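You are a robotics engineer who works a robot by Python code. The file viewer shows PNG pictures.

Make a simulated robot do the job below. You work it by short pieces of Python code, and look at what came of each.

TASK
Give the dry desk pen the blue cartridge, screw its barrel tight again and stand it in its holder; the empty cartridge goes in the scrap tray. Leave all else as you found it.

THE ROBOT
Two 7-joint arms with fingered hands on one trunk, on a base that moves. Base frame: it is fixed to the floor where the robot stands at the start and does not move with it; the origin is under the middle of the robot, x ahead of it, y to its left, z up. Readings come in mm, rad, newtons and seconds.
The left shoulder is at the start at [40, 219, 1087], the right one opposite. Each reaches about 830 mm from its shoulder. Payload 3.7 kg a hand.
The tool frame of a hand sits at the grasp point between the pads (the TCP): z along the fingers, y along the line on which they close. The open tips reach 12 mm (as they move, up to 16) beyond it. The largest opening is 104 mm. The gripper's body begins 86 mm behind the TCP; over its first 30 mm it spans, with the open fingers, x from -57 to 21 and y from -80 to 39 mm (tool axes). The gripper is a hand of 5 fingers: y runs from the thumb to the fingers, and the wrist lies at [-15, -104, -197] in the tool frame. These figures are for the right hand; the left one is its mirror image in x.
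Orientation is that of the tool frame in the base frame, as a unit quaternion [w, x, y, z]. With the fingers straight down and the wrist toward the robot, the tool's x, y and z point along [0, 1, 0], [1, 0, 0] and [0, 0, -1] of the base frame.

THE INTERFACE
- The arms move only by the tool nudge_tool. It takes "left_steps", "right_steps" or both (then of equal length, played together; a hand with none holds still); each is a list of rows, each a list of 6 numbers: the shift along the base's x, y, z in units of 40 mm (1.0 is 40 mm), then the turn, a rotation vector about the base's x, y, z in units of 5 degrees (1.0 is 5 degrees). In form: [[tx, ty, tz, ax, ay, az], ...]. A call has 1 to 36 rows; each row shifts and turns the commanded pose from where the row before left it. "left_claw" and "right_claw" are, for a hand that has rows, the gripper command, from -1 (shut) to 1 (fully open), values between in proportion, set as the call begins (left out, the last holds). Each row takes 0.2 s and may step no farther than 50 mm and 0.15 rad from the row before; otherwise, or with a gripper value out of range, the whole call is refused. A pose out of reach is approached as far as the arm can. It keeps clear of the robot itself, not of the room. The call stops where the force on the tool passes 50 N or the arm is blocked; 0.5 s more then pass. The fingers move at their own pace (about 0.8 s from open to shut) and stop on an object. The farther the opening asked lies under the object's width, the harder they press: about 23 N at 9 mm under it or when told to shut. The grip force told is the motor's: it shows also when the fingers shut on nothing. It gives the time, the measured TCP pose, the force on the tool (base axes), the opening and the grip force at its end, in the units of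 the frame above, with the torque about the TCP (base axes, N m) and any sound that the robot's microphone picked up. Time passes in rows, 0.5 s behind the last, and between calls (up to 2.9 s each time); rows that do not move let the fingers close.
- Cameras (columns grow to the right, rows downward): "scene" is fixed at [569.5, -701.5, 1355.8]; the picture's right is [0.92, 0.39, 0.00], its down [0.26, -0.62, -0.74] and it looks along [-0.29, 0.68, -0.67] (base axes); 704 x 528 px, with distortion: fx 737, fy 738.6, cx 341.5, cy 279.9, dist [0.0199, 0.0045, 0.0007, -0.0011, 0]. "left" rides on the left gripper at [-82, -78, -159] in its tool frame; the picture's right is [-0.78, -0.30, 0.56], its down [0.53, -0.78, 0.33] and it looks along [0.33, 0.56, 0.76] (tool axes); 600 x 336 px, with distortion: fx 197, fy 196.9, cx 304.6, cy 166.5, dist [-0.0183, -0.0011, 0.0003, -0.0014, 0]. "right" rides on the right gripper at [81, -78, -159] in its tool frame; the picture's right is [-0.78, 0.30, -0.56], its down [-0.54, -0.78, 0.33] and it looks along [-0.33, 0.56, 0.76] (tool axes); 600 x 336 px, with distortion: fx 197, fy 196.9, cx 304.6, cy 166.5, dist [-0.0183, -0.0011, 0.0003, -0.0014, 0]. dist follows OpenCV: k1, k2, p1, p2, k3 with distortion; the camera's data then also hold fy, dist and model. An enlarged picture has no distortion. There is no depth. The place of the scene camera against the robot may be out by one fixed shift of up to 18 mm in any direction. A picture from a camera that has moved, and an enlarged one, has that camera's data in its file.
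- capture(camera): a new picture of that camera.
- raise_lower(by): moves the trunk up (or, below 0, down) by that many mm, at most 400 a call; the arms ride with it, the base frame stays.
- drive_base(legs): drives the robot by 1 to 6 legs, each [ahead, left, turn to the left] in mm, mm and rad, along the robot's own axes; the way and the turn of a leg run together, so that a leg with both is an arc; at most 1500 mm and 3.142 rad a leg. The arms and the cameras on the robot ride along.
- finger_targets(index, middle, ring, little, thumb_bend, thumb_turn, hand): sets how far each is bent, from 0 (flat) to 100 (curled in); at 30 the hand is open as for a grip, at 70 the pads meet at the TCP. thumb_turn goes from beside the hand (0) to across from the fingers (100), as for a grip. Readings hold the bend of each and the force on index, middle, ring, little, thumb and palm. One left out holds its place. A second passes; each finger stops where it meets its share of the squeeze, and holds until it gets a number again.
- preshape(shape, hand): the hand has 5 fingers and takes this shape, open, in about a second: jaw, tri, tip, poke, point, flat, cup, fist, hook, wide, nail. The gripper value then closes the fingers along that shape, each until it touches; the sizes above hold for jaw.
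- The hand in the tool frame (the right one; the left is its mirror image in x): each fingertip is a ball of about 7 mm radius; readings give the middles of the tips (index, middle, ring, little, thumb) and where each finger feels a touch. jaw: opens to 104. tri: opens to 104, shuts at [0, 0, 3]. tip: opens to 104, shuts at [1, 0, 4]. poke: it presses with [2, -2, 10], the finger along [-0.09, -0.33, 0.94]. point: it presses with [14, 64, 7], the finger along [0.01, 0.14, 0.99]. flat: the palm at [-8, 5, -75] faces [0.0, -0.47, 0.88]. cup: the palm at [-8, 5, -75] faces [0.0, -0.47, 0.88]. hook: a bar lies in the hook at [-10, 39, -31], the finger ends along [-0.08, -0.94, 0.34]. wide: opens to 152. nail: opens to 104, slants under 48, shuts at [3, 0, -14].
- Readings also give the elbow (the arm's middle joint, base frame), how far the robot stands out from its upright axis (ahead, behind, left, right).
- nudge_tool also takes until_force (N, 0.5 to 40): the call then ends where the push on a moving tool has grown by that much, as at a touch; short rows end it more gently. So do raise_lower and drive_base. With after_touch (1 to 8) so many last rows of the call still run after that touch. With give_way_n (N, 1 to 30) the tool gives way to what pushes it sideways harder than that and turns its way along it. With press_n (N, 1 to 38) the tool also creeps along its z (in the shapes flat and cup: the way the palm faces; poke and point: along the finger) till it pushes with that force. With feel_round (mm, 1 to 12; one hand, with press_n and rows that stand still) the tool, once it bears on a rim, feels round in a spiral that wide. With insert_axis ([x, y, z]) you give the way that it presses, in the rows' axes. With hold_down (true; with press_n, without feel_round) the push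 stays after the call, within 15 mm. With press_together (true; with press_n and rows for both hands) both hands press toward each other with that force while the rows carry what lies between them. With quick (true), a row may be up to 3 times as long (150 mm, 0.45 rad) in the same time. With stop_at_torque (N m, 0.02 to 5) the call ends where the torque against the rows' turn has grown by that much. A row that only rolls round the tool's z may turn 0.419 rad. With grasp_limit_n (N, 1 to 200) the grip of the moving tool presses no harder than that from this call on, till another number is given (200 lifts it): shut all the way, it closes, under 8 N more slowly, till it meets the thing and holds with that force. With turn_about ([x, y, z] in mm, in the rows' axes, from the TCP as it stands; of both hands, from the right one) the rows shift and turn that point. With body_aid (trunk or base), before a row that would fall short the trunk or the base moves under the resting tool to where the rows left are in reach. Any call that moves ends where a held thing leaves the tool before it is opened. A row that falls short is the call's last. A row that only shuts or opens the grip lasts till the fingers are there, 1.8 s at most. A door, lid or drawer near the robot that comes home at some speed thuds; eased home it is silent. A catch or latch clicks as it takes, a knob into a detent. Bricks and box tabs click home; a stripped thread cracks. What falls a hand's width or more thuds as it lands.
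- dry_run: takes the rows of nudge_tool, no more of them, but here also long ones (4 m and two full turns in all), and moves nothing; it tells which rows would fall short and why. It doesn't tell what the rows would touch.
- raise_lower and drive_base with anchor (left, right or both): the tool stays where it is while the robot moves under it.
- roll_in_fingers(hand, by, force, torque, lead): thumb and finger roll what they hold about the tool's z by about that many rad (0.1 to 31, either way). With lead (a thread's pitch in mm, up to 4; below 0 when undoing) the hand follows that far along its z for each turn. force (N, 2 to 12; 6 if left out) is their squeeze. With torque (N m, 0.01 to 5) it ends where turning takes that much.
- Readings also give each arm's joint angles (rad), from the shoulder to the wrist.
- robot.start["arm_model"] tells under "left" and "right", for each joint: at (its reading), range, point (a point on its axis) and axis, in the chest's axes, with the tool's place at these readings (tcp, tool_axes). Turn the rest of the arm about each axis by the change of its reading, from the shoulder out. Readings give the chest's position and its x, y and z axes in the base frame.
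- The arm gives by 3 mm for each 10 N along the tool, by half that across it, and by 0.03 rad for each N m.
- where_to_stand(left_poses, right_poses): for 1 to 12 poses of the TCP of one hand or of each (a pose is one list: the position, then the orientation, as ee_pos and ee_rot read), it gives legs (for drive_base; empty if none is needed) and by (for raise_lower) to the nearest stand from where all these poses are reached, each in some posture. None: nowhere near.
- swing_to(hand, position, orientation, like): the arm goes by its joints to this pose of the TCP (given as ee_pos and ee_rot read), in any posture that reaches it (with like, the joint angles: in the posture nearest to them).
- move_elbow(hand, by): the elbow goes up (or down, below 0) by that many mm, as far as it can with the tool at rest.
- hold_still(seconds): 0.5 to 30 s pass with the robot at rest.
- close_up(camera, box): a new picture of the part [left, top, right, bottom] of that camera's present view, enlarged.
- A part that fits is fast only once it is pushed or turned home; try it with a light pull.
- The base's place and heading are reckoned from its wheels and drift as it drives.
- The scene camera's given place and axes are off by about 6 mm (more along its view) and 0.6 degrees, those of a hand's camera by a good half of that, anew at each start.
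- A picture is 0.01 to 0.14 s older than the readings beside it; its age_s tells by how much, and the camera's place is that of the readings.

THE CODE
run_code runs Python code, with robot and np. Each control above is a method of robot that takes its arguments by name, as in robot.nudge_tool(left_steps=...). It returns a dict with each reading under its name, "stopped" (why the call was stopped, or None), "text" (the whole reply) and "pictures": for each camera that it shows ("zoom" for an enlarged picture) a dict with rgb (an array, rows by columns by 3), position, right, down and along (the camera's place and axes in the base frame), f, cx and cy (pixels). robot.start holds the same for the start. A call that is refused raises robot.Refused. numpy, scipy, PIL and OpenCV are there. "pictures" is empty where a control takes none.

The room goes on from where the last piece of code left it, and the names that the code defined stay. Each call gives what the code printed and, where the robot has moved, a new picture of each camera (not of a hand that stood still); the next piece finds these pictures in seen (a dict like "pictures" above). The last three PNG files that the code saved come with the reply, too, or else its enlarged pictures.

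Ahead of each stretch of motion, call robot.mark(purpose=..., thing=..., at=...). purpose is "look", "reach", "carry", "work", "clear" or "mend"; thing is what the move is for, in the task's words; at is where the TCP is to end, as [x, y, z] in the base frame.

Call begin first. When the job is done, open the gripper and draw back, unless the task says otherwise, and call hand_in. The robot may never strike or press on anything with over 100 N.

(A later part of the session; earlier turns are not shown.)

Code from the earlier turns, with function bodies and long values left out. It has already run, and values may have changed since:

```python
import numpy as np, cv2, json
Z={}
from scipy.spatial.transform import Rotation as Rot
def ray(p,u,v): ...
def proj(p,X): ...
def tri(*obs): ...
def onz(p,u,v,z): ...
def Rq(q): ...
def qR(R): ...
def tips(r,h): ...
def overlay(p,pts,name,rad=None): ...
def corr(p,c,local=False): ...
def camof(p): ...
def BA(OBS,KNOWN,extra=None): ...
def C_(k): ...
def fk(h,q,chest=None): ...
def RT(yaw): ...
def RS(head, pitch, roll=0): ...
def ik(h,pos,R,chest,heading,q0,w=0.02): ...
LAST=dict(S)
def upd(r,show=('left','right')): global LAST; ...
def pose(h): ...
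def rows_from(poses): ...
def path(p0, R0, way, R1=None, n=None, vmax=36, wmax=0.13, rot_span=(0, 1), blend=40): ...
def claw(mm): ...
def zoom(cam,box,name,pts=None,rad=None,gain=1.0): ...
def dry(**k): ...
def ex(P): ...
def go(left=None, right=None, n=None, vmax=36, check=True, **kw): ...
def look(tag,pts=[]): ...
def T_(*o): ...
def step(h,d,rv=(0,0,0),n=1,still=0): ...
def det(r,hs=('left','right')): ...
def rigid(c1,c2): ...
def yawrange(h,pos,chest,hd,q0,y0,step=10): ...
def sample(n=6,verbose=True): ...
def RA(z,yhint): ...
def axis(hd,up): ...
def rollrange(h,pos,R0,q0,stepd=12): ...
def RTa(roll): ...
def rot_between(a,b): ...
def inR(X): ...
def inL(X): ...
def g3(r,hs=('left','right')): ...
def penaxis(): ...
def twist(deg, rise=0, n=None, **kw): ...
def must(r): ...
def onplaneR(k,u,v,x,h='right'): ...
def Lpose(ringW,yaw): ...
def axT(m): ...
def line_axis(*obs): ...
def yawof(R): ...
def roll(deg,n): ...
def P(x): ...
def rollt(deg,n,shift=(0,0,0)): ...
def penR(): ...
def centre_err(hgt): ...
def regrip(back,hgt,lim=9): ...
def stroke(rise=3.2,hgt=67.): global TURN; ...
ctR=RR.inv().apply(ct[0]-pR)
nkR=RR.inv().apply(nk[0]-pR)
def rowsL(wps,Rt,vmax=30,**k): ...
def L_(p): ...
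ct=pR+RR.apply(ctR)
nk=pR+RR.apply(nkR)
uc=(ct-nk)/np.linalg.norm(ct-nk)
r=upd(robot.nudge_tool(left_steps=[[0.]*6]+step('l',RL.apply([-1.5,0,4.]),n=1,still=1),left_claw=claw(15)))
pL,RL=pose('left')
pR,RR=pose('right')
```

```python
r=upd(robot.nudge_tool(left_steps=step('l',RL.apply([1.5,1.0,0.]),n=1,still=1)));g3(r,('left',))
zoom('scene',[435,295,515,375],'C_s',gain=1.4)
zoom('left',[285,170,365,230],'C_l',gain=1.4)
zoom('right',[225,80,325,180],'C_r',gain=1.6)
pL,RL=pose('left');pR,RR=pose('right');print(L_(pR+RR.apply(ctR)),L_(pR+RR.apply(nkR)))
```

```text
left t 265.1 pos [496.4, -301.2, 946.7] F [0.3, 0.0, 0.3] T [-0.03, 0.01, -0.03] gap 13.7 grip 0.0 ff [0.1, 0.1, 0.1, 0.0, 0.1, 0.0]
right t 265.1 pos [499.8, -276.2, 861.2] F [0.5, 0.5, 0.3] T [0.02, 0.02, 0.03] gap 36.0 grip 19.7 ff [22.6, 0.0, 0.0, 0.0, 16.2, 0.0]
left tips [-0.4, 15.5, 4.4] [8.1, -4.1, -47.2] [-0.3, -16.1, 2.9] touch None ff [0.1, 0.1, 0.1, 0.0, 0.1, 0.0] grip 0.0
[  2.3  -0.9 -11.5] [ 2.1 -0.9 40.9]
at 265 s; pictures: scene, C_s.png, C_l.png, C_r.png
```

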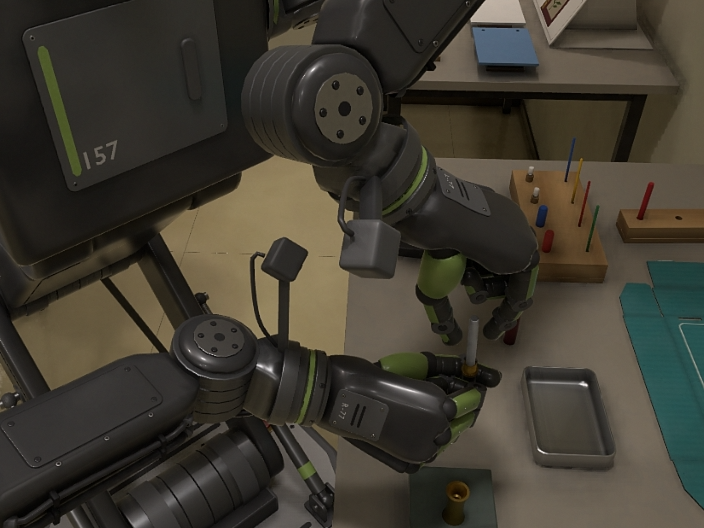

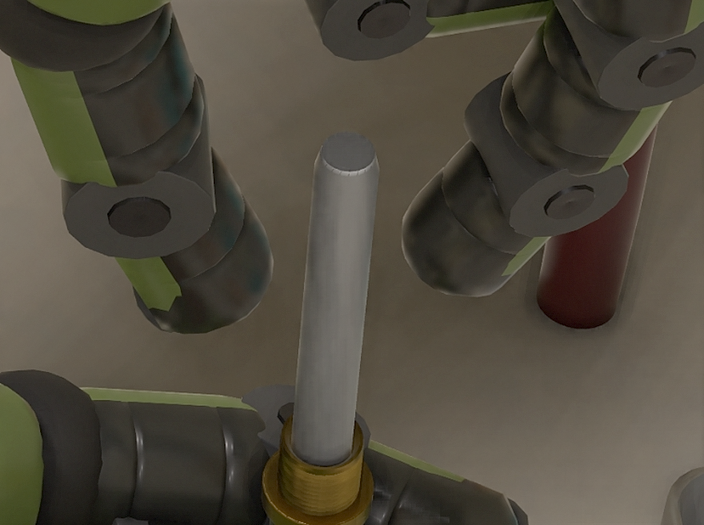

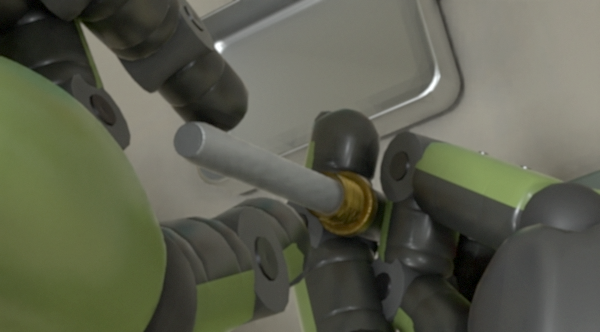

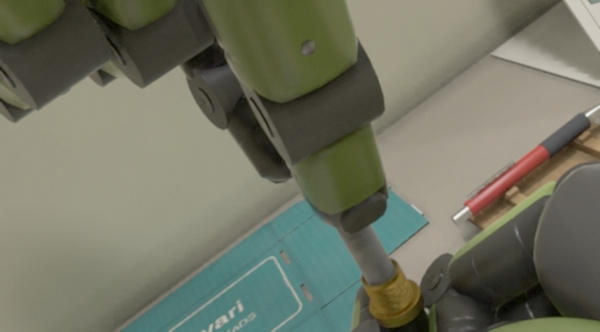

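```python
robot.mark(purpose='reach',thing='empty cartridge',at=[float(v) for v in pose('left')[0]])
r=upd(robot.nudge_tool(left_steps=[[0.]*6]*5,left_claw=-1,grasp_limit_n=7));g3(r,('left',))
zoom('scene',[435,295,515,375],'C_s',gain=1.4)
zoom('left',[285,170,365,230],'C_l',gain=1.4)
zoom('right',[225,80,325,180],'C_r',gain=1.6);
```

```text
left t 266.8 pos [496.4, -301.0, 946.3] F [0.2, 0.5, 0.0] T [0.0, 0.01, 0.03] gap 4.0 grip 6.7 ff [5.1, 0.0, 0.0, 0.0, 5.0, 0.0]
right t 266.8 pos [499.8, -276.3, 861.5] F [0.7, -0.5, 1.4] T [0.01, 0.01, 0.03] gap 36.0 grip 19.7 ff [22.8, 0.1, 0.0, 0.1, 16.0, 0.0]
left tips [-1.7, 8.0, 4.6] [8.3, -2.4, -56.7] [0.5, -8.8, 2.2] touch [[-3.0, 3.6, 4.1], None, None, None, [-2.2, -3.7, 2.8]] ff [5.1, 0.0, 0.0, 0.0, 5.0, 0.0] grip 6.7
at 267 s; pictures: scene, left, C_s.png, C_l.png, C_r.png
```

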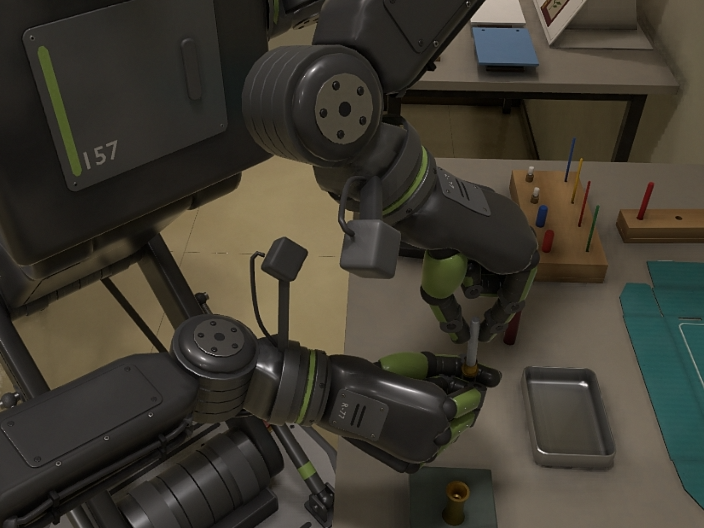

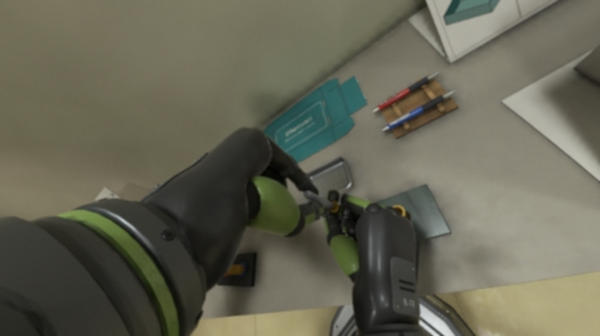

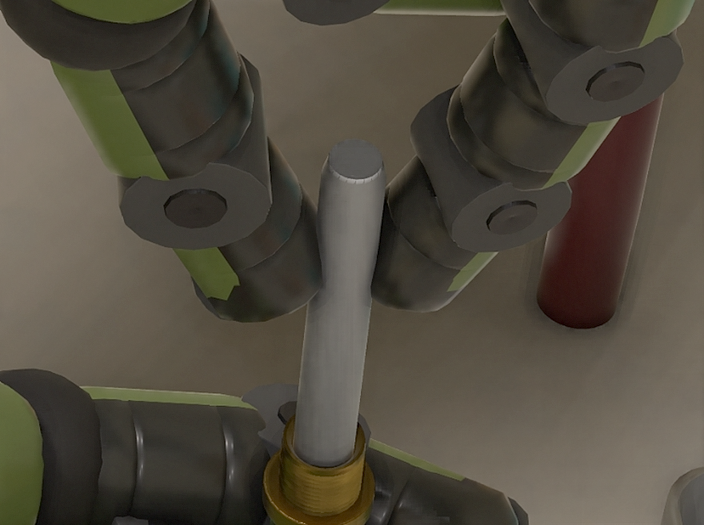

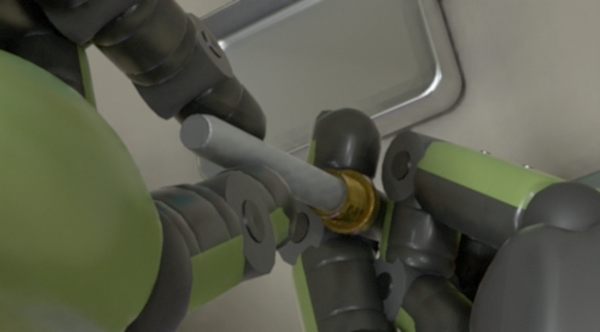

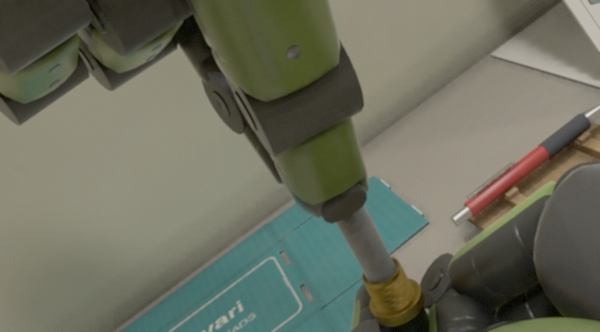

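```python
def touchavg(n=4,h='left'):
    A=[]
    for i in range(n):
        r=upd(robot.hold_still(seconds=0.5),show=())
        t=r[h+'_touch'];f=r[h+'_fingertips']
        A.append(list(t[0])+list(t[4])+list(f[0])+list(f[4]))
    A=np.array(A);print(A.round(1));m=A.mean(0);print('touch i',m[:3].round(1),'t',m[3:6].round(1),'tips',m[6:9].round(1),m[9:].round(1),r[h+'_finger forces']);return m
m=touchavg(4)
zoom('left',[285,170,365,230],'C_l2',gain=1.4)
pL,RL=pose('left')
for p in([0,0,-12.],[0,0,3.5],[0,0,40.]):
    p=np.array(p);u0=proj(C_('C_l2'),pL+RL.apply(p));print(u0.round(1),[(proj(C_('C_l2'),pL+RL.apply(p+e))-u0).round(1) for e in np.eye(3)])
```

```text
[[-3.   3.   3.9 -2.2 -3.9  3.5 -1.7  8.   4.6  0.2 -9.2  3.4]
 [-3.5  3.5  3.8 -2.3 -4.   2.5 -1.7  8.   4.6  0.2 -9.2  3.4]
 [-2.7  3.   4.6 -1.3 -4.3  2.1 -1.7  8.   4.6  0.2 -9.2  3.4]
 [-3.4  2.1  4.6 -2.  -4.   1.8 -1.7  8.   4.6  0.2 -9.2  3.4]]
touch i [-3.2  2.9  4.2] t [-2.  -4.   2.5] tips [-1.7  8.   4.6] [ 0.2 -9.2  3.4] [6.1, 0.0, 0.0, 0.0, 5.9, 0.0]
[185.5 141.9] [array([-4.6,  2.9]), array([-1.8, -5.1]), array([3.4, 1.2])]
[234.8 160. ] [array([-4.4,  2.7]), array([-1.8, -4.9]), array([3. , 1.1])]
[330.1 195. ] [array([-4. ,  2.3]), array([-1.8, -4.3]), array([2.3, 0.8])]
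at 269 s; pictures: scene, C_l2.png
```

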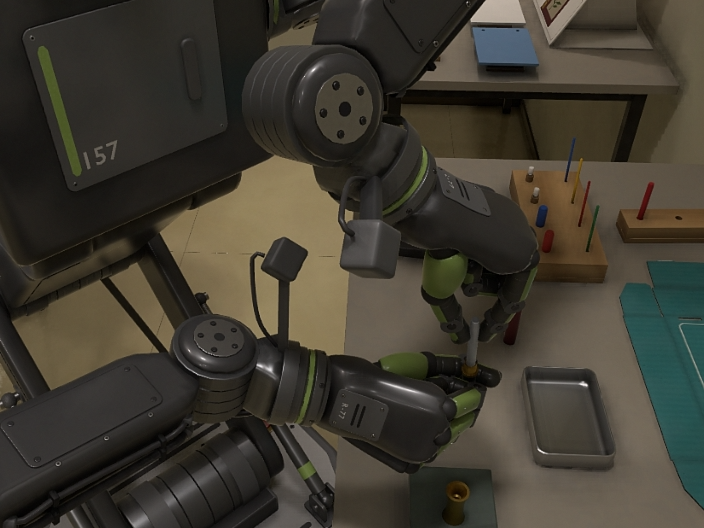

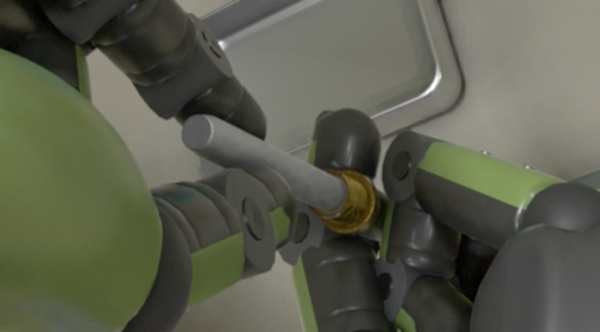

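```python
robot.mark(purpose='mend',thing='empty cartridge',at=[float(v) for v in pL+RL.apply([-1.7,-0.5,0.])])
r=upd(robot.nudge_tool(left_steps=[[0.]*6]+step('l',RL.apply([-1.7,-0.5,0.]),n=1,still=1),left_claw=claw(13)));g3(r,('left',))
zoom('scene',[435,295,515,375],'C_s',gain=1.4)
zoom('left',[285,170,365,230],'C_l',gain=1.4)
zoom('right',[225,80,325,180],'C_r',gain=1.6);
```

```text
left t 270.4 pos [496.9, -301.2, 944.1] F [-0.5, 1.3, 0.2] T [0.0, 0.0, 0.01] gap 12.4 grip 0.0 ff [0.0, 0.0, 0.1, 0.0, 0.1, 0.1]
right t 270.4 pos [499.8, -276.2, 861.2] F [0.2, -0.8, 0.1] T [0.03, -0.02, -0.01] gap 36.0 grip 19.2 ff [22.7, 0.0, 0.1, 0.1, 16.0, 0.0]
left tips [-0.5, 12.6, 4.3] [9.1, -3.2, -46.7] [-0.4, -13.7, 2.8] touch None ff [0.0, 0.0, 0.1, 0.0, 0.1, 0.1] grip 0.0
at 270 s; pictures: scene, left, C_s.png, C_l.png, C_r.png
```

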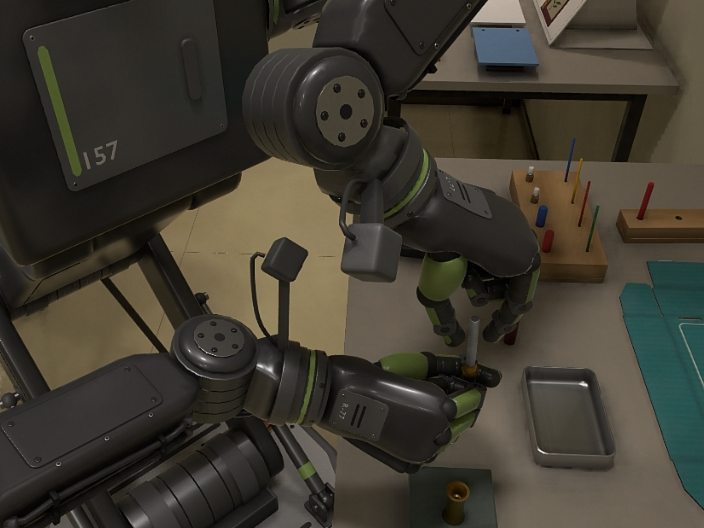

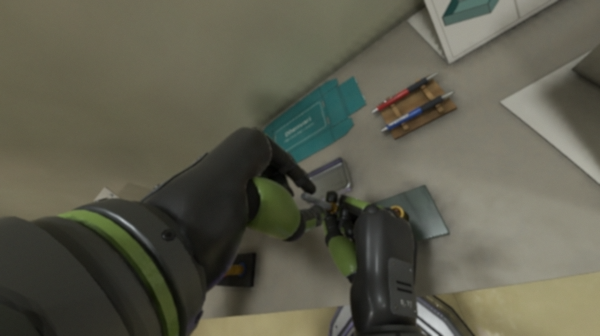

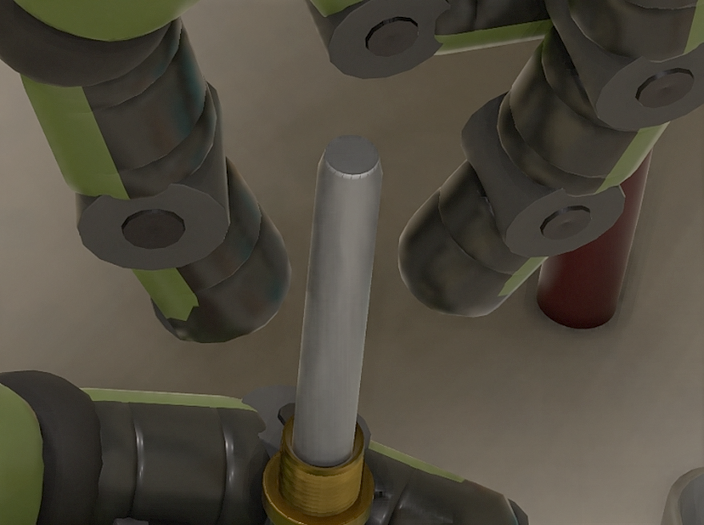

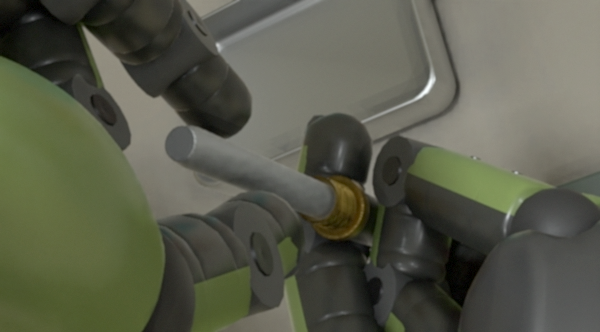

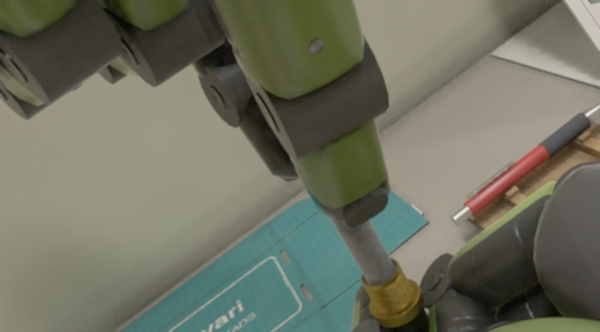

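```python
r=upd(robot.nudge_tool(left_steps=[[0.]*6]*4,left_claw=-1,grasp_limit_n=7));g3(r,('left',))
zoom('scene',[435,295,515,375],'C_s',gain=1.4)
zoom('left',[285,170,365,230],'C_l',gain=1.4);
```

```text
left t 272.1 pos [497.0, -301.1, 943.9] F [0.8, -0.8, -0.8] T [-0.01, -0.01, 0.01] gap 4.0 grip 7.2 ff [6.0, 0.0, 0.0, 0.0, 5.8, 0.1]
right t 272.1 pos [499.7, -276.4, 861.4] F [0.0, -1.3, 0.2] T [-0.02, -0.02, -0.01] gap 36.0 grip 19.5 ff [22.8, 0.0, 0.1, 0.0, 15.8, 0.0]
left tips [-2.6, 7.1, 4.2] [8.8, -4.2, -56.5] [-0.6, -9.9, 2.7] touch [[-1.3, 2.7, 3.8], None, None, None, [-1.4, -4.8, 2.3]] ff [6.0, 0.0, 0.0, 0.0, 5.8, 0.1] grip 7.2
at 272 s; pictures: scene, left, C_s.png, C_l.png
```

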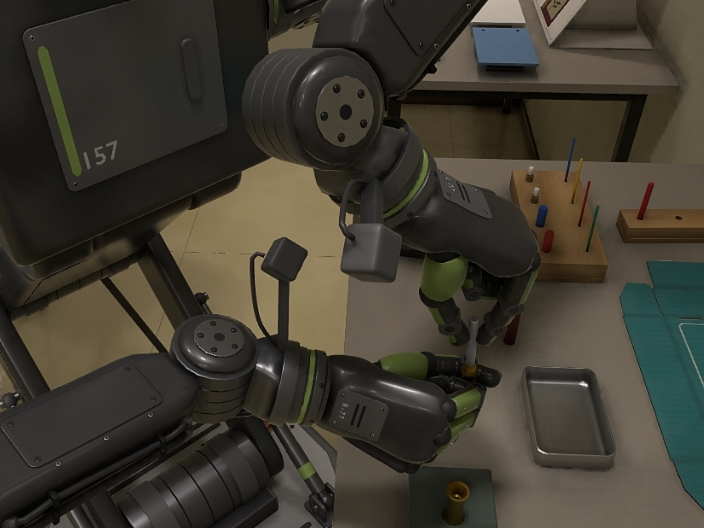

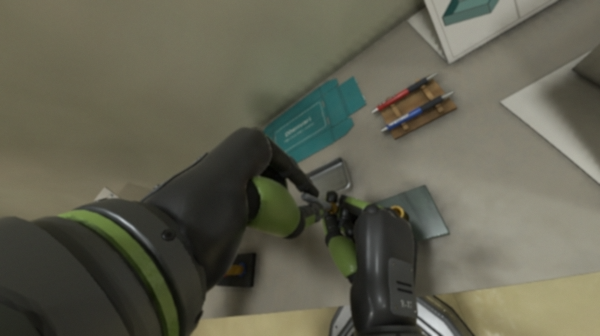

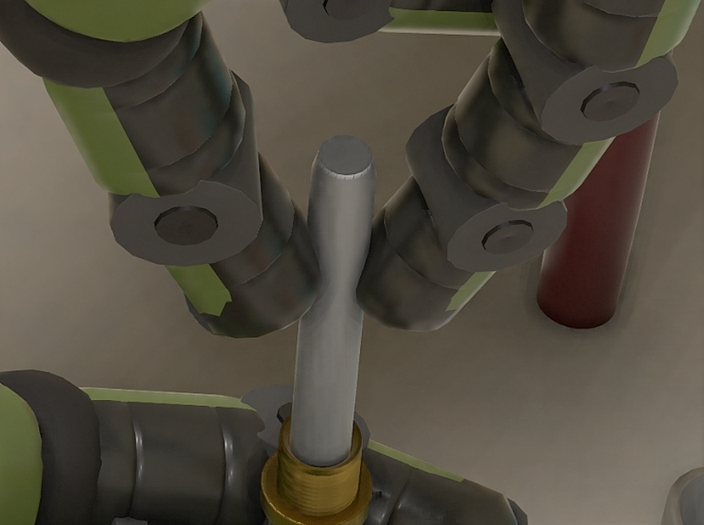

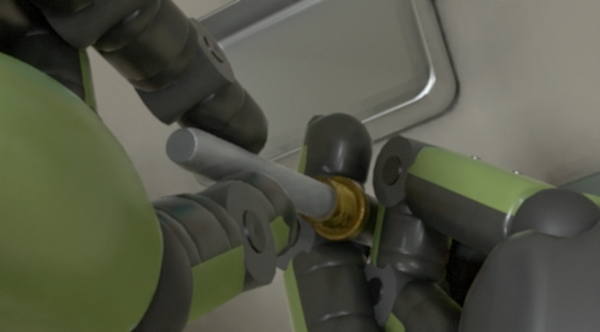

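```python
robot.mark(purpose='work',thing='empty cartridge',at=[float(v) for v in pose('left')[0]+uc*30])
r=upd(robot.nudge_tool(left_steps=[[0.]*6]*2+step('l',uc*14,n=4),left_claw=-1,grasp_limit_n=12,until_force=11));g3(r);print(r['text'][:300])
zoom('scene',[435,290,515,385],'C_s',gain=1.4)
zoom('left',[285,170,365,230],'C_l',gain=1.4)
zoom('right',[245,100,335,190],'C_r',gain=1.6);
```

```text
left t 273.7 pos [498.6, -305.0, 959.7] F [-0.5, 1.0, -0.6] T [-0.01, -0.02, 0.01] gap 3.9 grip 11.9 ff [10.6, 0.1, 0.1, 0.0, 10.5, 0.1]
right t 273.7 pos [499.4, -277.2, 859.6] F [-0.2, -0.2, 0.1] T [-0.03, -0.04, -0.01] gap 36.0 grip 19.6 ff [22.7, 0.0, 0.0, 0.0, 15.9, 0.0]
left tips [-0.9, 6.5, 3.8] [9.3, -3.2, -57.6] [-0.6, -9.9, 2.7] touch [[-1.3, 1.9, 3.7], None, None, None, [-1.5, -5.5, 2.2]] ff [10.6, 0.1, 0.1, 0.0, 10.5, 0.1] grip 11.9
right tips [6.1, -2.3, -58.7] [-9.9, -6.1, -57.1] [20.1, 19.2, -15.4] touch [[12.1, 7.1, -33.6], None, None, None, [17.0, 6.8, -23.1]] ff [22.7, 0.0, 0.0, 0.0, 15.9, 0.0] grip 19.6
time_s: 273.7
left_ee_pos: [498.6, -305.0, 959.7]
left_ee_rot: [-0.001, 0.499, 0.866, 0.037]
left_contact_force: [-0.5, 1.0, -0.6]
left_torque: [-0.01, -0.02, 0.01]
left_finger_gap: 3.9
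left_finger_force: 11.9
left_shape: tip
left_bend: [69.0, 100.0, 100.0, 100.0, 67.0, 100.0]
left_finger forces: [1
at 274 s; pictures: scene, left, C_s.png, C_l.png, C_r.png
```

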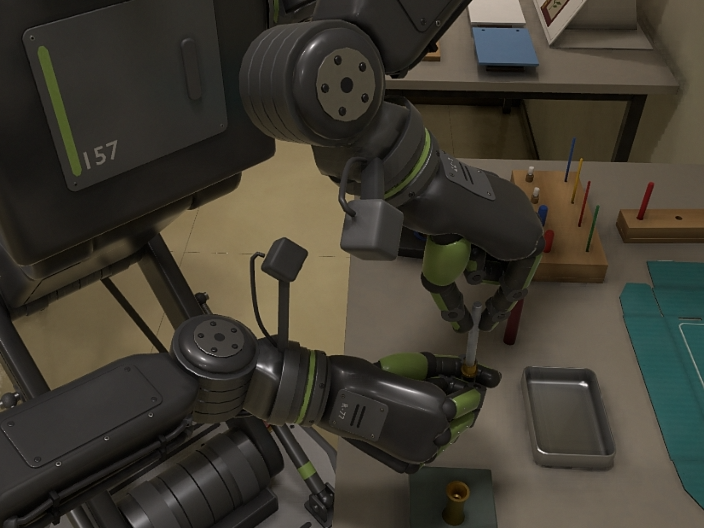

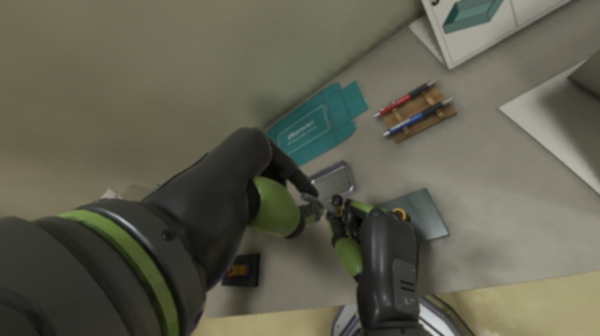

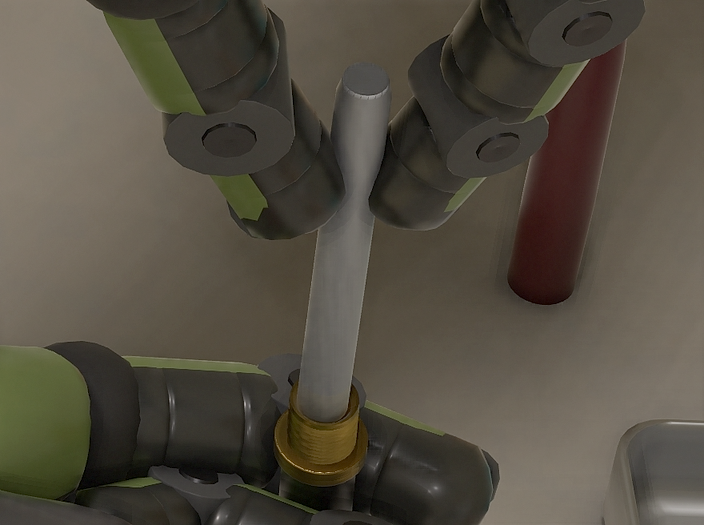

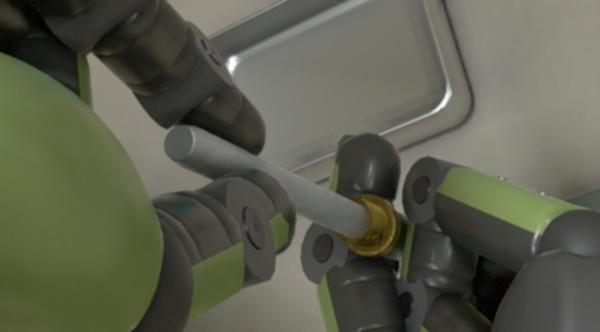

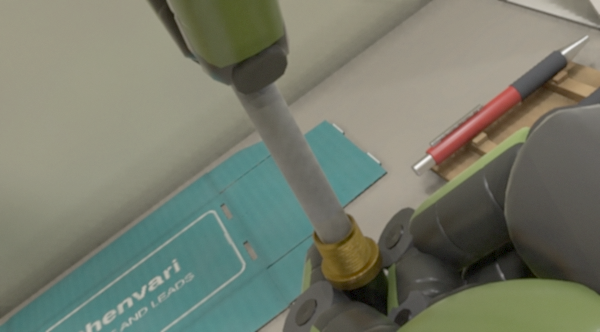

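```python
r=upd(robot.nudge_tool(left_steps=step('l',uc*26,n=4),grasp_limit_n=7));g3(r,('left',))
zoom('scene',[435,265,515,385],'C_s',gain=1.4)
zoom('left',[285,170,365,230],'C_l',gain=1.4)
zoom('right',[235,80,335,190],'C_r',gain=1.6);
```

```text
left t 274.7 pos [497.4, -305.3, 986.1] F [-0.1, -1.0, -0.8] T [0.02, -0.02, 0.01] gap 3.3 grip 7.2 ff [6.9, 0.0, 0.1, 0.0, 6.9, 0.0]
right t 274.7 pos [499.5, -277.0, 860.1] F [-0.1, -0.4, -0.2] T [0.03, 0.02, 0.01] gap 36.0 grip 19.6 ff [22.6, 0.0, 0.1, 0.0, 16.0, 0.1]
left tips [-2.2, 7.1, 4.8] [9.3, -3.2, -57.6] [-1.0, -9.6, 1.6] touch [[-1.0, 2.3, 4.5], None, None, None, [-1.1, -4.4, 2.6]] ff [6.9, 0.0, 0.1, 0.0, 6.9, 0.0] grip 7.2
at 275 s; pictures: scene, left, C_s.png, C_l.png, C_r.png
```

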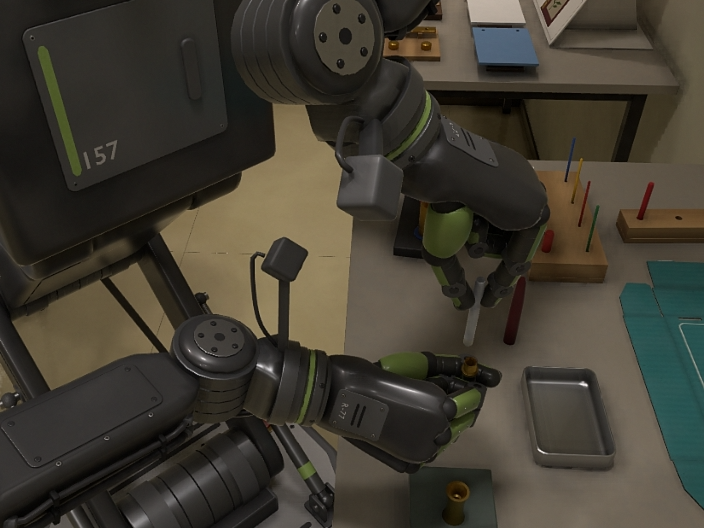

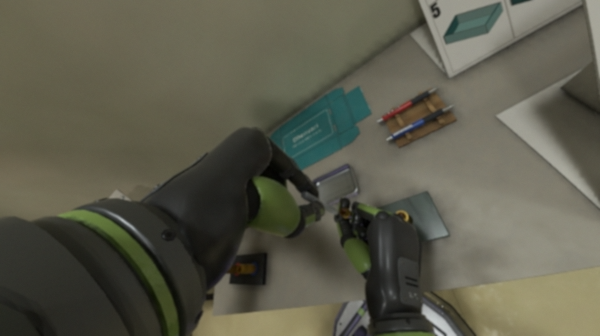

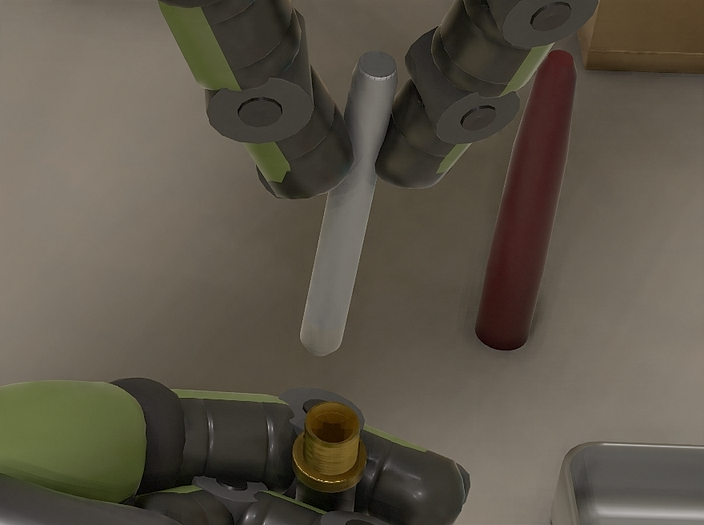

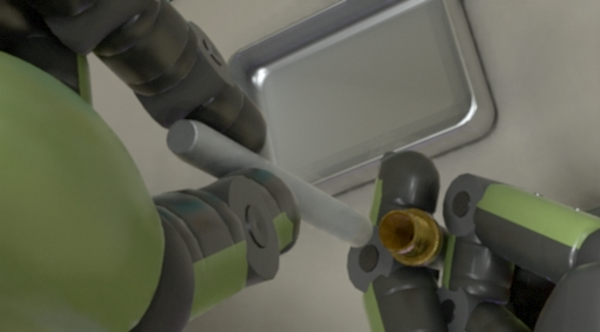

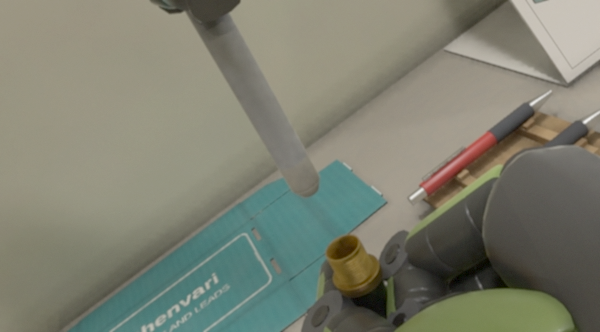

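```python
pL,RL=pose('left');pR,RR=pose('right')
mo=T_(('C_s',320,343),('C_r',305,187),('C_l',362,234));print('mouth',mo,L_(mo[0]))
n_=T_(('C_s',332,423),('C_r',344,248),('C_l',400,232));print('neck',n_,RR.inv().apply(n_[0]-pR),nkR)
tp_=T_(('C_s',376,65),('C_l',181,137));print('top',tp_,L_(tp_[0]),np.linalg.norm(tp_[0]-mo[0]))
moL=RL.inv().apply(mo[0]-pL)
zoom('scene',[510,355,630,480],'T_s',gain=1.4)
zoom('left',[305,155,375,205],'T_l',gain=1.4)
zoom('right',[240,180,320,265],'T_r',gain=1.4);
```

```text
mouth (array([ 492. , -301.7,  930.2]), [0.8, 0.5, 1.1]) [ 3.7 -6.4 55.8]
neck (array([ 496.2, -299. ,  907.5]), [0.5, 1.2, 1.4]) [ 34.369   9.788 -38.271] [ 32.319   8.653 -36.594]
top (array([ 494.7, -306.4, 1000.6]), [0.6, 0.6]) [  1.   -2.  -14.6] 70.6083564459618
at 275 s; pictures: T_s.png, T_l.png, T_r.png
```

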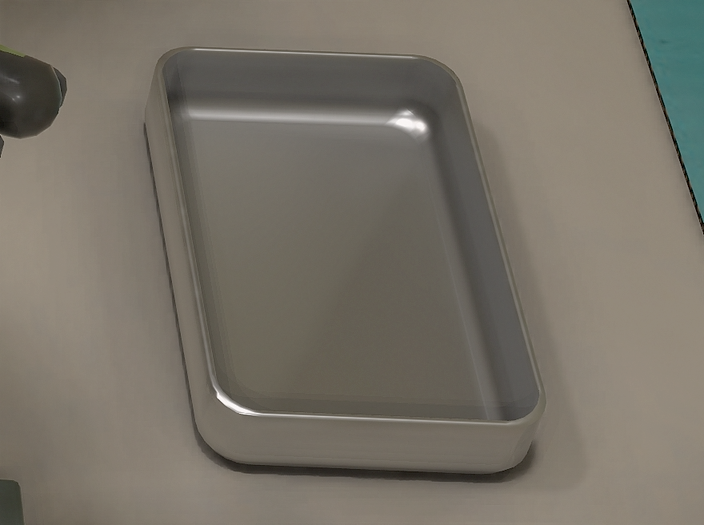

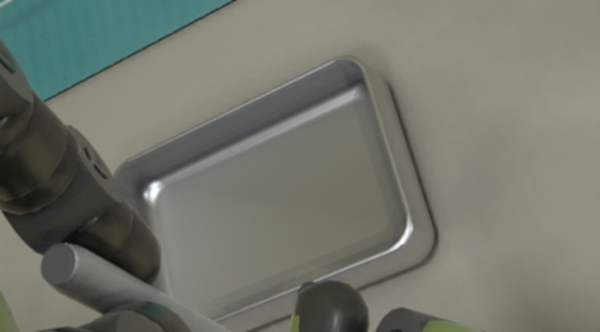

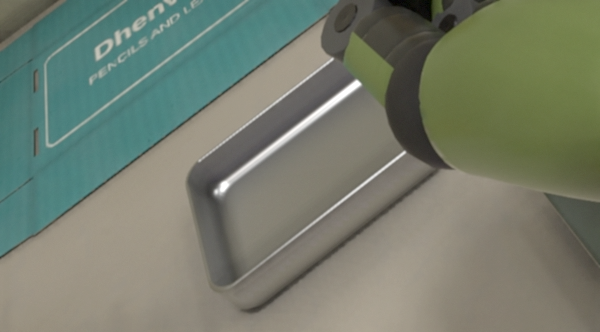

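```python
A=T_(('T_s',166,53),('T_r',218,290));B=T_(('T_s',450,63),('T_r',189,172),('T_l',116,172));Cc=T_(('T_s',535,413),('T_l',355,60));D=T_(('T_s',226,405),('T_l',408,240))
for x in(A,B,Cc,D):print(x)
ctr=(A[0]+B[0]+Cc[0]+D[0])/4;al=(A[0]+B[0]-Cc[0]-D[0])/2;print(ctr,al,np.degrees(np.arctan2(al[1],al[0])))
al[2]=0;al/=np.linalg.norm(al)
mouth=np.array([ctr[0],ctr[1],741.])-al*33
R0=RT(20);Rt=Rot.from_rotvec(np.cross([0,0,1.],al)*np.radians(18))*R0
pt=mouth-Rt.apply(moL);print(mouth,pt,Rt.apply(np.array([1,-2,-14.6])-moL))
wps=[[560,-255,985],pt+[-3,-8,70],pt]
print(dry(left_steps=rowsL(wps,Rt)))
```

```text
(array([ 532.4, -148.4,  758.2]), [0.0, 0.0])
(array([ 596.5, -123.6,  758.4]), [1.6, 1.1, 2.6])
(array([ 632.7, -215.8,  750.6]), [0.8, 0.8])
(array([ 567.9, -237.7,  746. ]), [0.6, 0.6])
[ 582.375 -181.375  753.3  ] [-35.85  90.75  10.  ] 111.55606793913357
[ 594.5   -212.067  741.   ] [ 595.356 -197.112  795.245] [-3.003 19.359 67.805]
['every row is in reach']
at 275 s; pictures: scene
```

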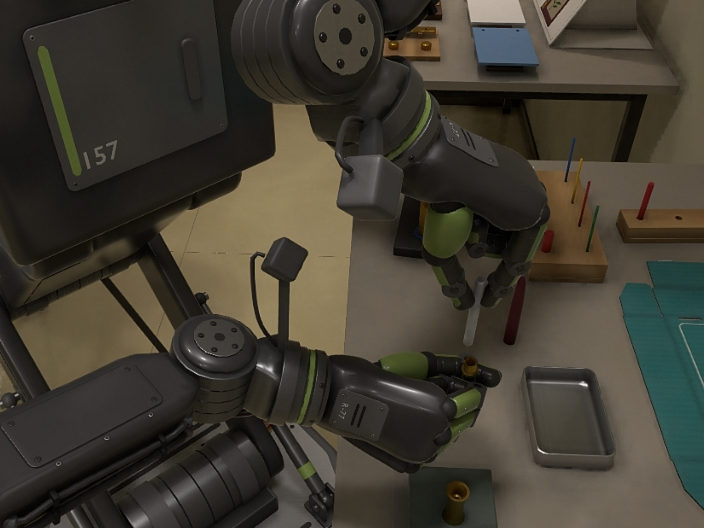

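```python
cax=np.array([1,-2,-14.6])-moL;cax/=np.linalg.norm(cax)
want=np.sin(np.radians(18))*al+np.cos(np.radians(18))*np.array([0,0,1.])
Rt=rot_between(R0.apply(cax),want)*R0
mouth=np.array([582,-185,742.5])-al*32
pt=mouth-Rt.apply(moL);print(pt)
robot.mark(purpose='carry',thing='empty cartridge',at=[float(v) for v in pt])
r=must(go(left=([[562,-255,985],pt+[-2,-4,65],pt],Rt),vmax=26));g3(r,('left',))
zoom('scene',[510,355,630,480],'T_s',gain=1.4)
zoom('left',[275,150,395,250],'T_l',gain=1.4);
```

```text
[ 590.612 -198.972  796.423]
left t 278.6 pos [590.1, -196.9, 796.7] F [0.1, 0.1, 2.9] T [0.01, -0.03, -0.01] gap 3.9 grip 7.3 ff [7.2, 0.1, 0.0, 0.1, 7.1, 0.1]
right t 278.6 pos [501.4, -275.9, 861.3] F [-0.3, 0.3, 0.0] T [-0.01, 0.02, 0.0] gap 36.0 grip 19.8 ff [22.5, 0.0, 0.0, 0.1, 16.1, 0.1]
left tips [-2.2, 7.1, 4.8] [9.3, -3.2, -57.6] [-1.0, -9.6, 1.6] touch [[-0.9, 1.7, 3.7], None, None, None, [-2.0, -4.5, 3.1]] ff [7.2, 0.1, 0.0, 0.1, 7.1, 0.1] grip 7.3
at 279 s; pictures: scene, left, T_s.png, T_l.png
```

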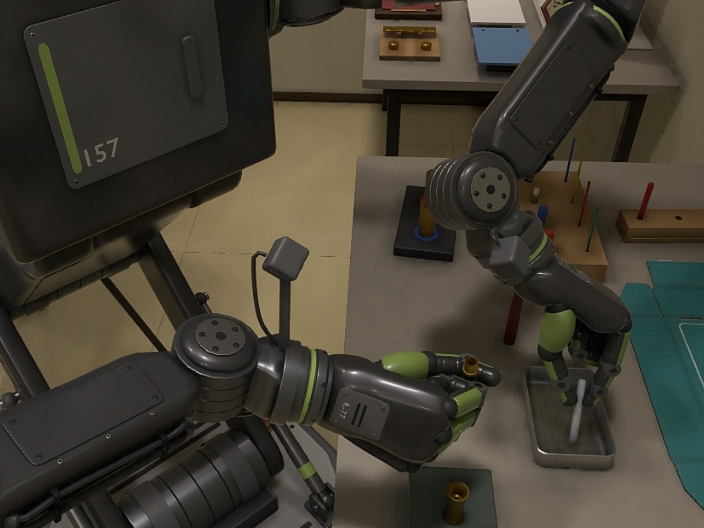

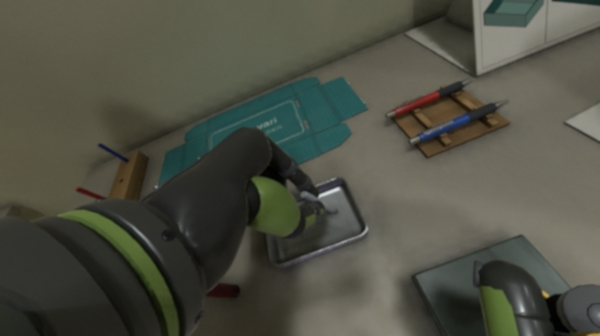

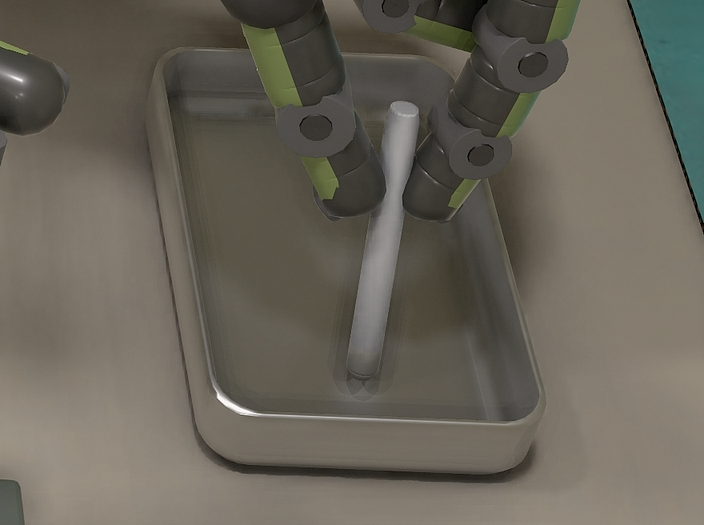

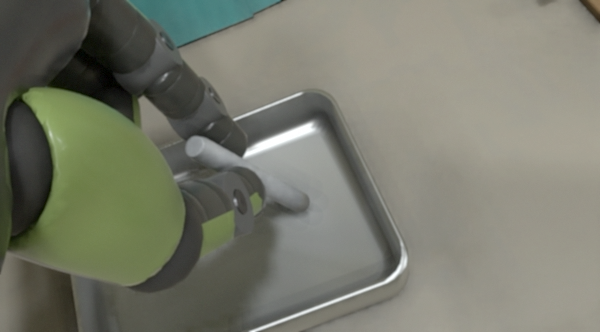

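```python
robot.mark(purpose='clear',thing='empty cartridge',at=[float(v) for v in pose('left')[0]])
r=upd(robot.nudge_tool(left_steps=[[0.]*6]*2,left_claw=claw(28)));g3(r,('left',))
zoom('scene',[510,355,630,480],'T_s',gain=1.4)
zoom('left',[70,125,170,215],'U_l',gain=1.4)
zoom('right',[120,205,185,275],'U_r',gain=1.6);
```

```text
left t 280.1 pos [587.3, -198.6, 795.2] F [0.7, -0.2, -0.1] T [0.0, 0.03, 0.03] gap 31.0 grip 0.0 ff [0.0, 0.0, 0.0, 0.1, 0.1, 0.1]
right t 280.1 pos [501.6, -275.9, 861.2] F [0.0, -0.1, 0.6] T [-0.02, 0.0, -0.03] gap 36.0 grip 19.4 ff [22.6, 0.1, 0.0, 0.0, 16.1, 0.1]
left tips [-1.2, 21.8, 3.3] [9.0, -4.7, -48.4] [-0.1, -22.2, 3.3] touch None ff [0.0, 0.0, 0.0, 0.1, 0.1, 0.1] grip 0.0
at 280 s; pictures: scene, left, T_s.png, U_l.png, U_r.png
```

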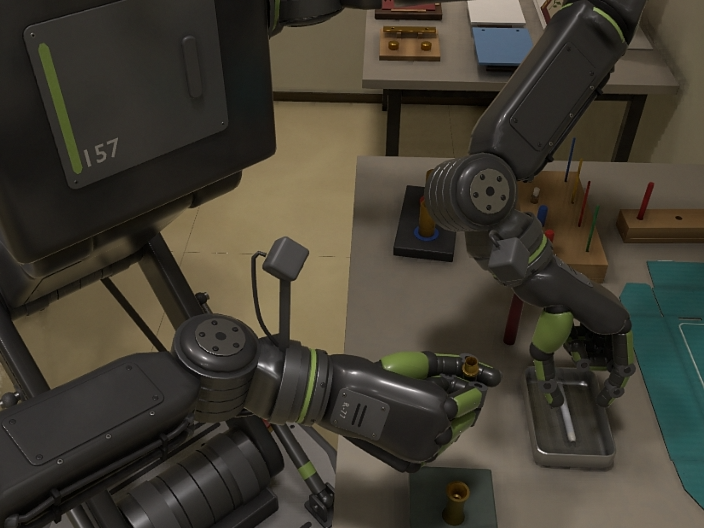

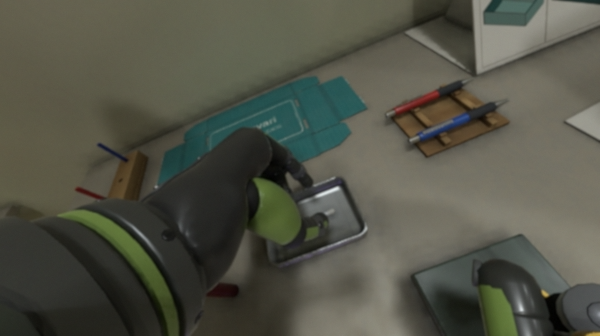

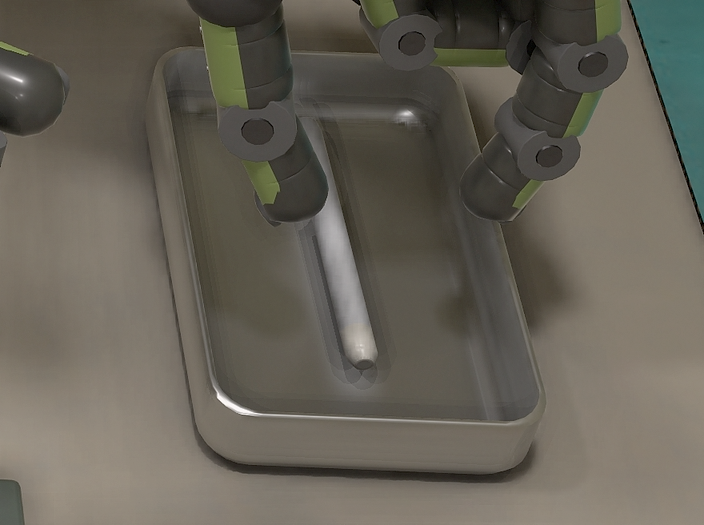

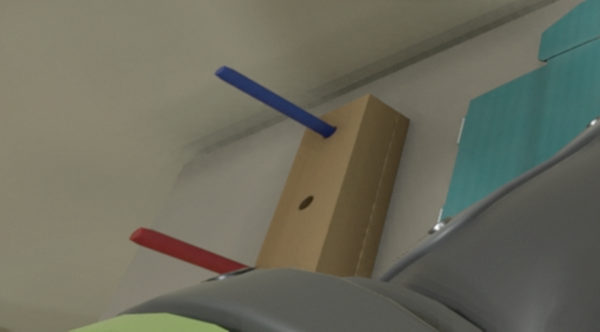

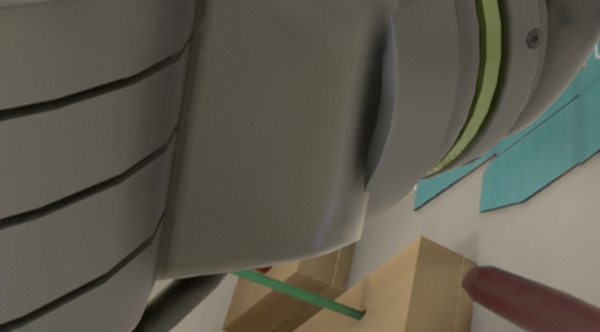

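```python
for z in(762,767): print('base',onz(C_('U_l'),328,131,z),'hole',onz(C_('U_l'),306,203,z))
for z in(816,821): print('top',onz(C_('U_l'),221,72,z),'red',onz(C_('U_l'),137,236,z))
for uv in[(190,150),(380,80),(575,0)]:
    p=onz(C_('U_l'),*uv,738);print(p,0.937*p[0]+0.349*p[1])
print(T_(('U_l',221,72),('R0',135.5,220.5)),T_(('U_l',328,131),('R0',152,228.5)))
zoom('scene',[610,170,704,250],'U_s',gain=1.3)
```

```text
base [706.4 200.6 762. ] hole [659.2 178.4 762. ]
base [701.7 189.6 767. ] hole [655.6 168.  767. ]
top [703.9 195.4 816. ] red [612.7 157.2 816. ]
top [697.5 180.8 821. ] red [609.3 143.8 821. ]
[729.6 383.8 738. ] 817.5814
[766.9 236.3 738. ] 801.0540000000001
[809.7 101.2 738. ] 794.0077000000001
(array([713. , 216.9, 809.8]), [1.0, 1.0]) (array([698.4, 186.5, 773. ]), [4.3, 4.3])
at 280 s; pictures: U_s.png
```

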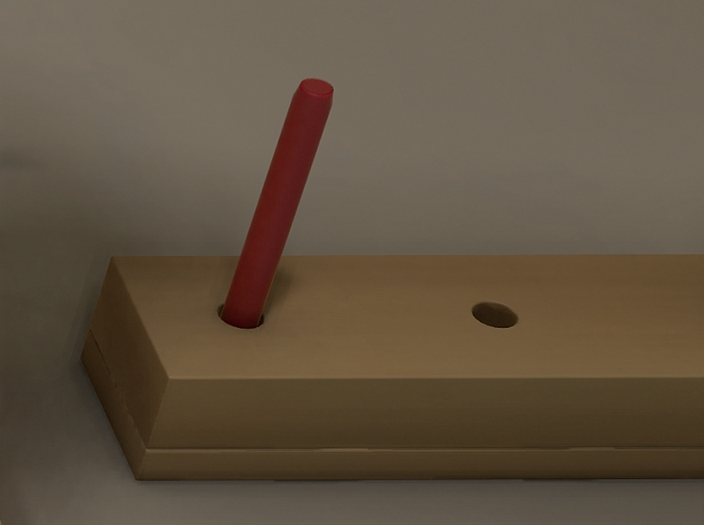

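```python
pL,RL=pose('left')
BT=np.array([704,196,816.])
robot.mark(purpose='reach',thing='blue cartridge',at=[float(v) for v in BT-[0,0,13]])
r=must(go(left=([pL+[8,5,70],[660,0,900],[698,175,885],BT+[0,0,28]],RT(35)),vmax=38));g3(r,('left',))
zoom('left',[275,150,395,250],'U_l2',gain=1.4)
zoom('right',[120,205,165,245],'U_r',gain=1.6);
```

```text
left t 284.2 pos [704.1, 196.5, 843.5] F [-0.1, 0.0, -0.3] T [0.01, 0.01, 0.0] gap 31.0 grip 0.2 ff [0.1, 0.0, 0.1, 0.0, 0.0, 0.0]
right t 284.2 pos [501.5, -275.6, 861.2] F [-0.4, -0.7, -0.6] T [0.02, -0.03, 0.01] gap 36.0 grip 19.2 ff [22.6, 0.0, 0.0, 0.0, 16.1, 0.0]
left tips [-1.2, 21.8, 3.3] [8.9, -4.5, -47.0] [-0.1, -22.2, 3.3] touch None ff [0.1, 0.0, 0.1, 0.0, 0.0, 0.0] grip 0.2
at 284 s; pictures: scene, left, U_l2.png, U_r.png
```

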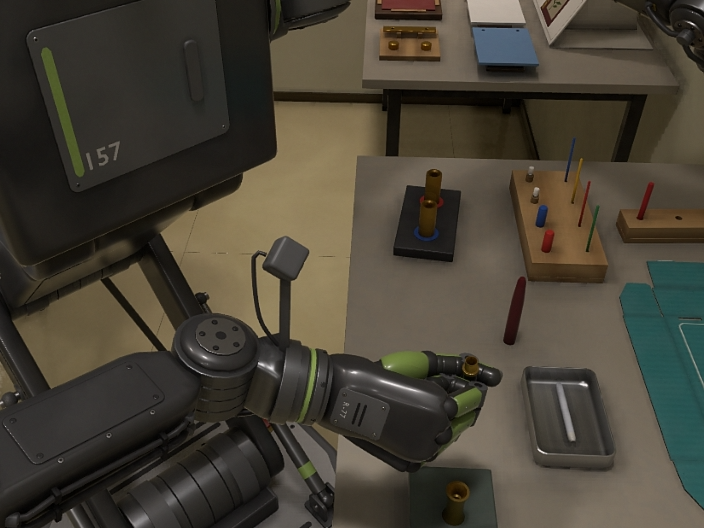

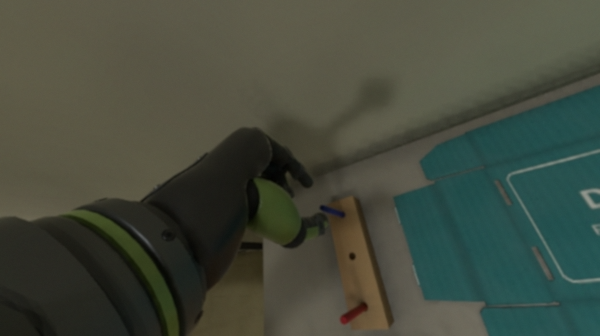

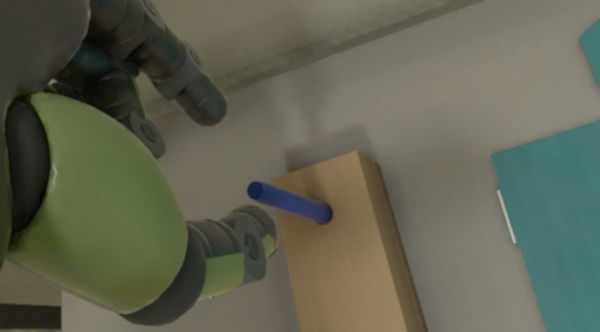

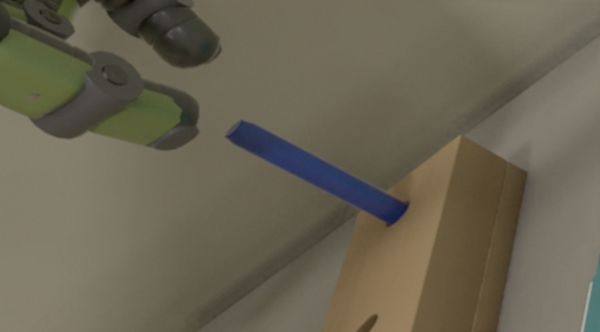

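```python
pL,RL=pose('left')
for o in[(('U_l2',256,190),('U_r',235,130)),(('U_l2',256,190),('U_l',221,72)),(('U_l2',322,213),('U_r',397,213)),(('U_l2',322,213),('U_l',328,131))]:
    x=T_(*o);print(x,L_(x[0]))
tp=tips(LAST,'left')[[0,4]]
print([proj(C_('U_r'),p).round() for p in tp])
zoom('right',[120,205,165,245],'U_r',pts=list(tp),rad=7,gain=1.6)
zoom('left',[285,170,365,230],'U_l3',pts=list(tp),rad=7,gain=1.4);
```

```text
(array([698.1, 196.8, 821.3]), [1.0, 1.0]) [ 3.7 -4.7 22.2]
(array([701.7, 197.5, 816.2]), [2.9, 2.9]) [ 2.2 -1.4 27.3]
(array([698.2, 197.4, 768.4]), [0.3, 0.3]) [ 4.2 -4.2 75.1]
(array([701.5, 197.3, 764.7]), [3.2, 3.2]) [ 2.2 -1.6 78.8]
[array([203.,  42.]), array([179., 114.])]
at 284 s; pictures: U_r.png, U_l3.png
```

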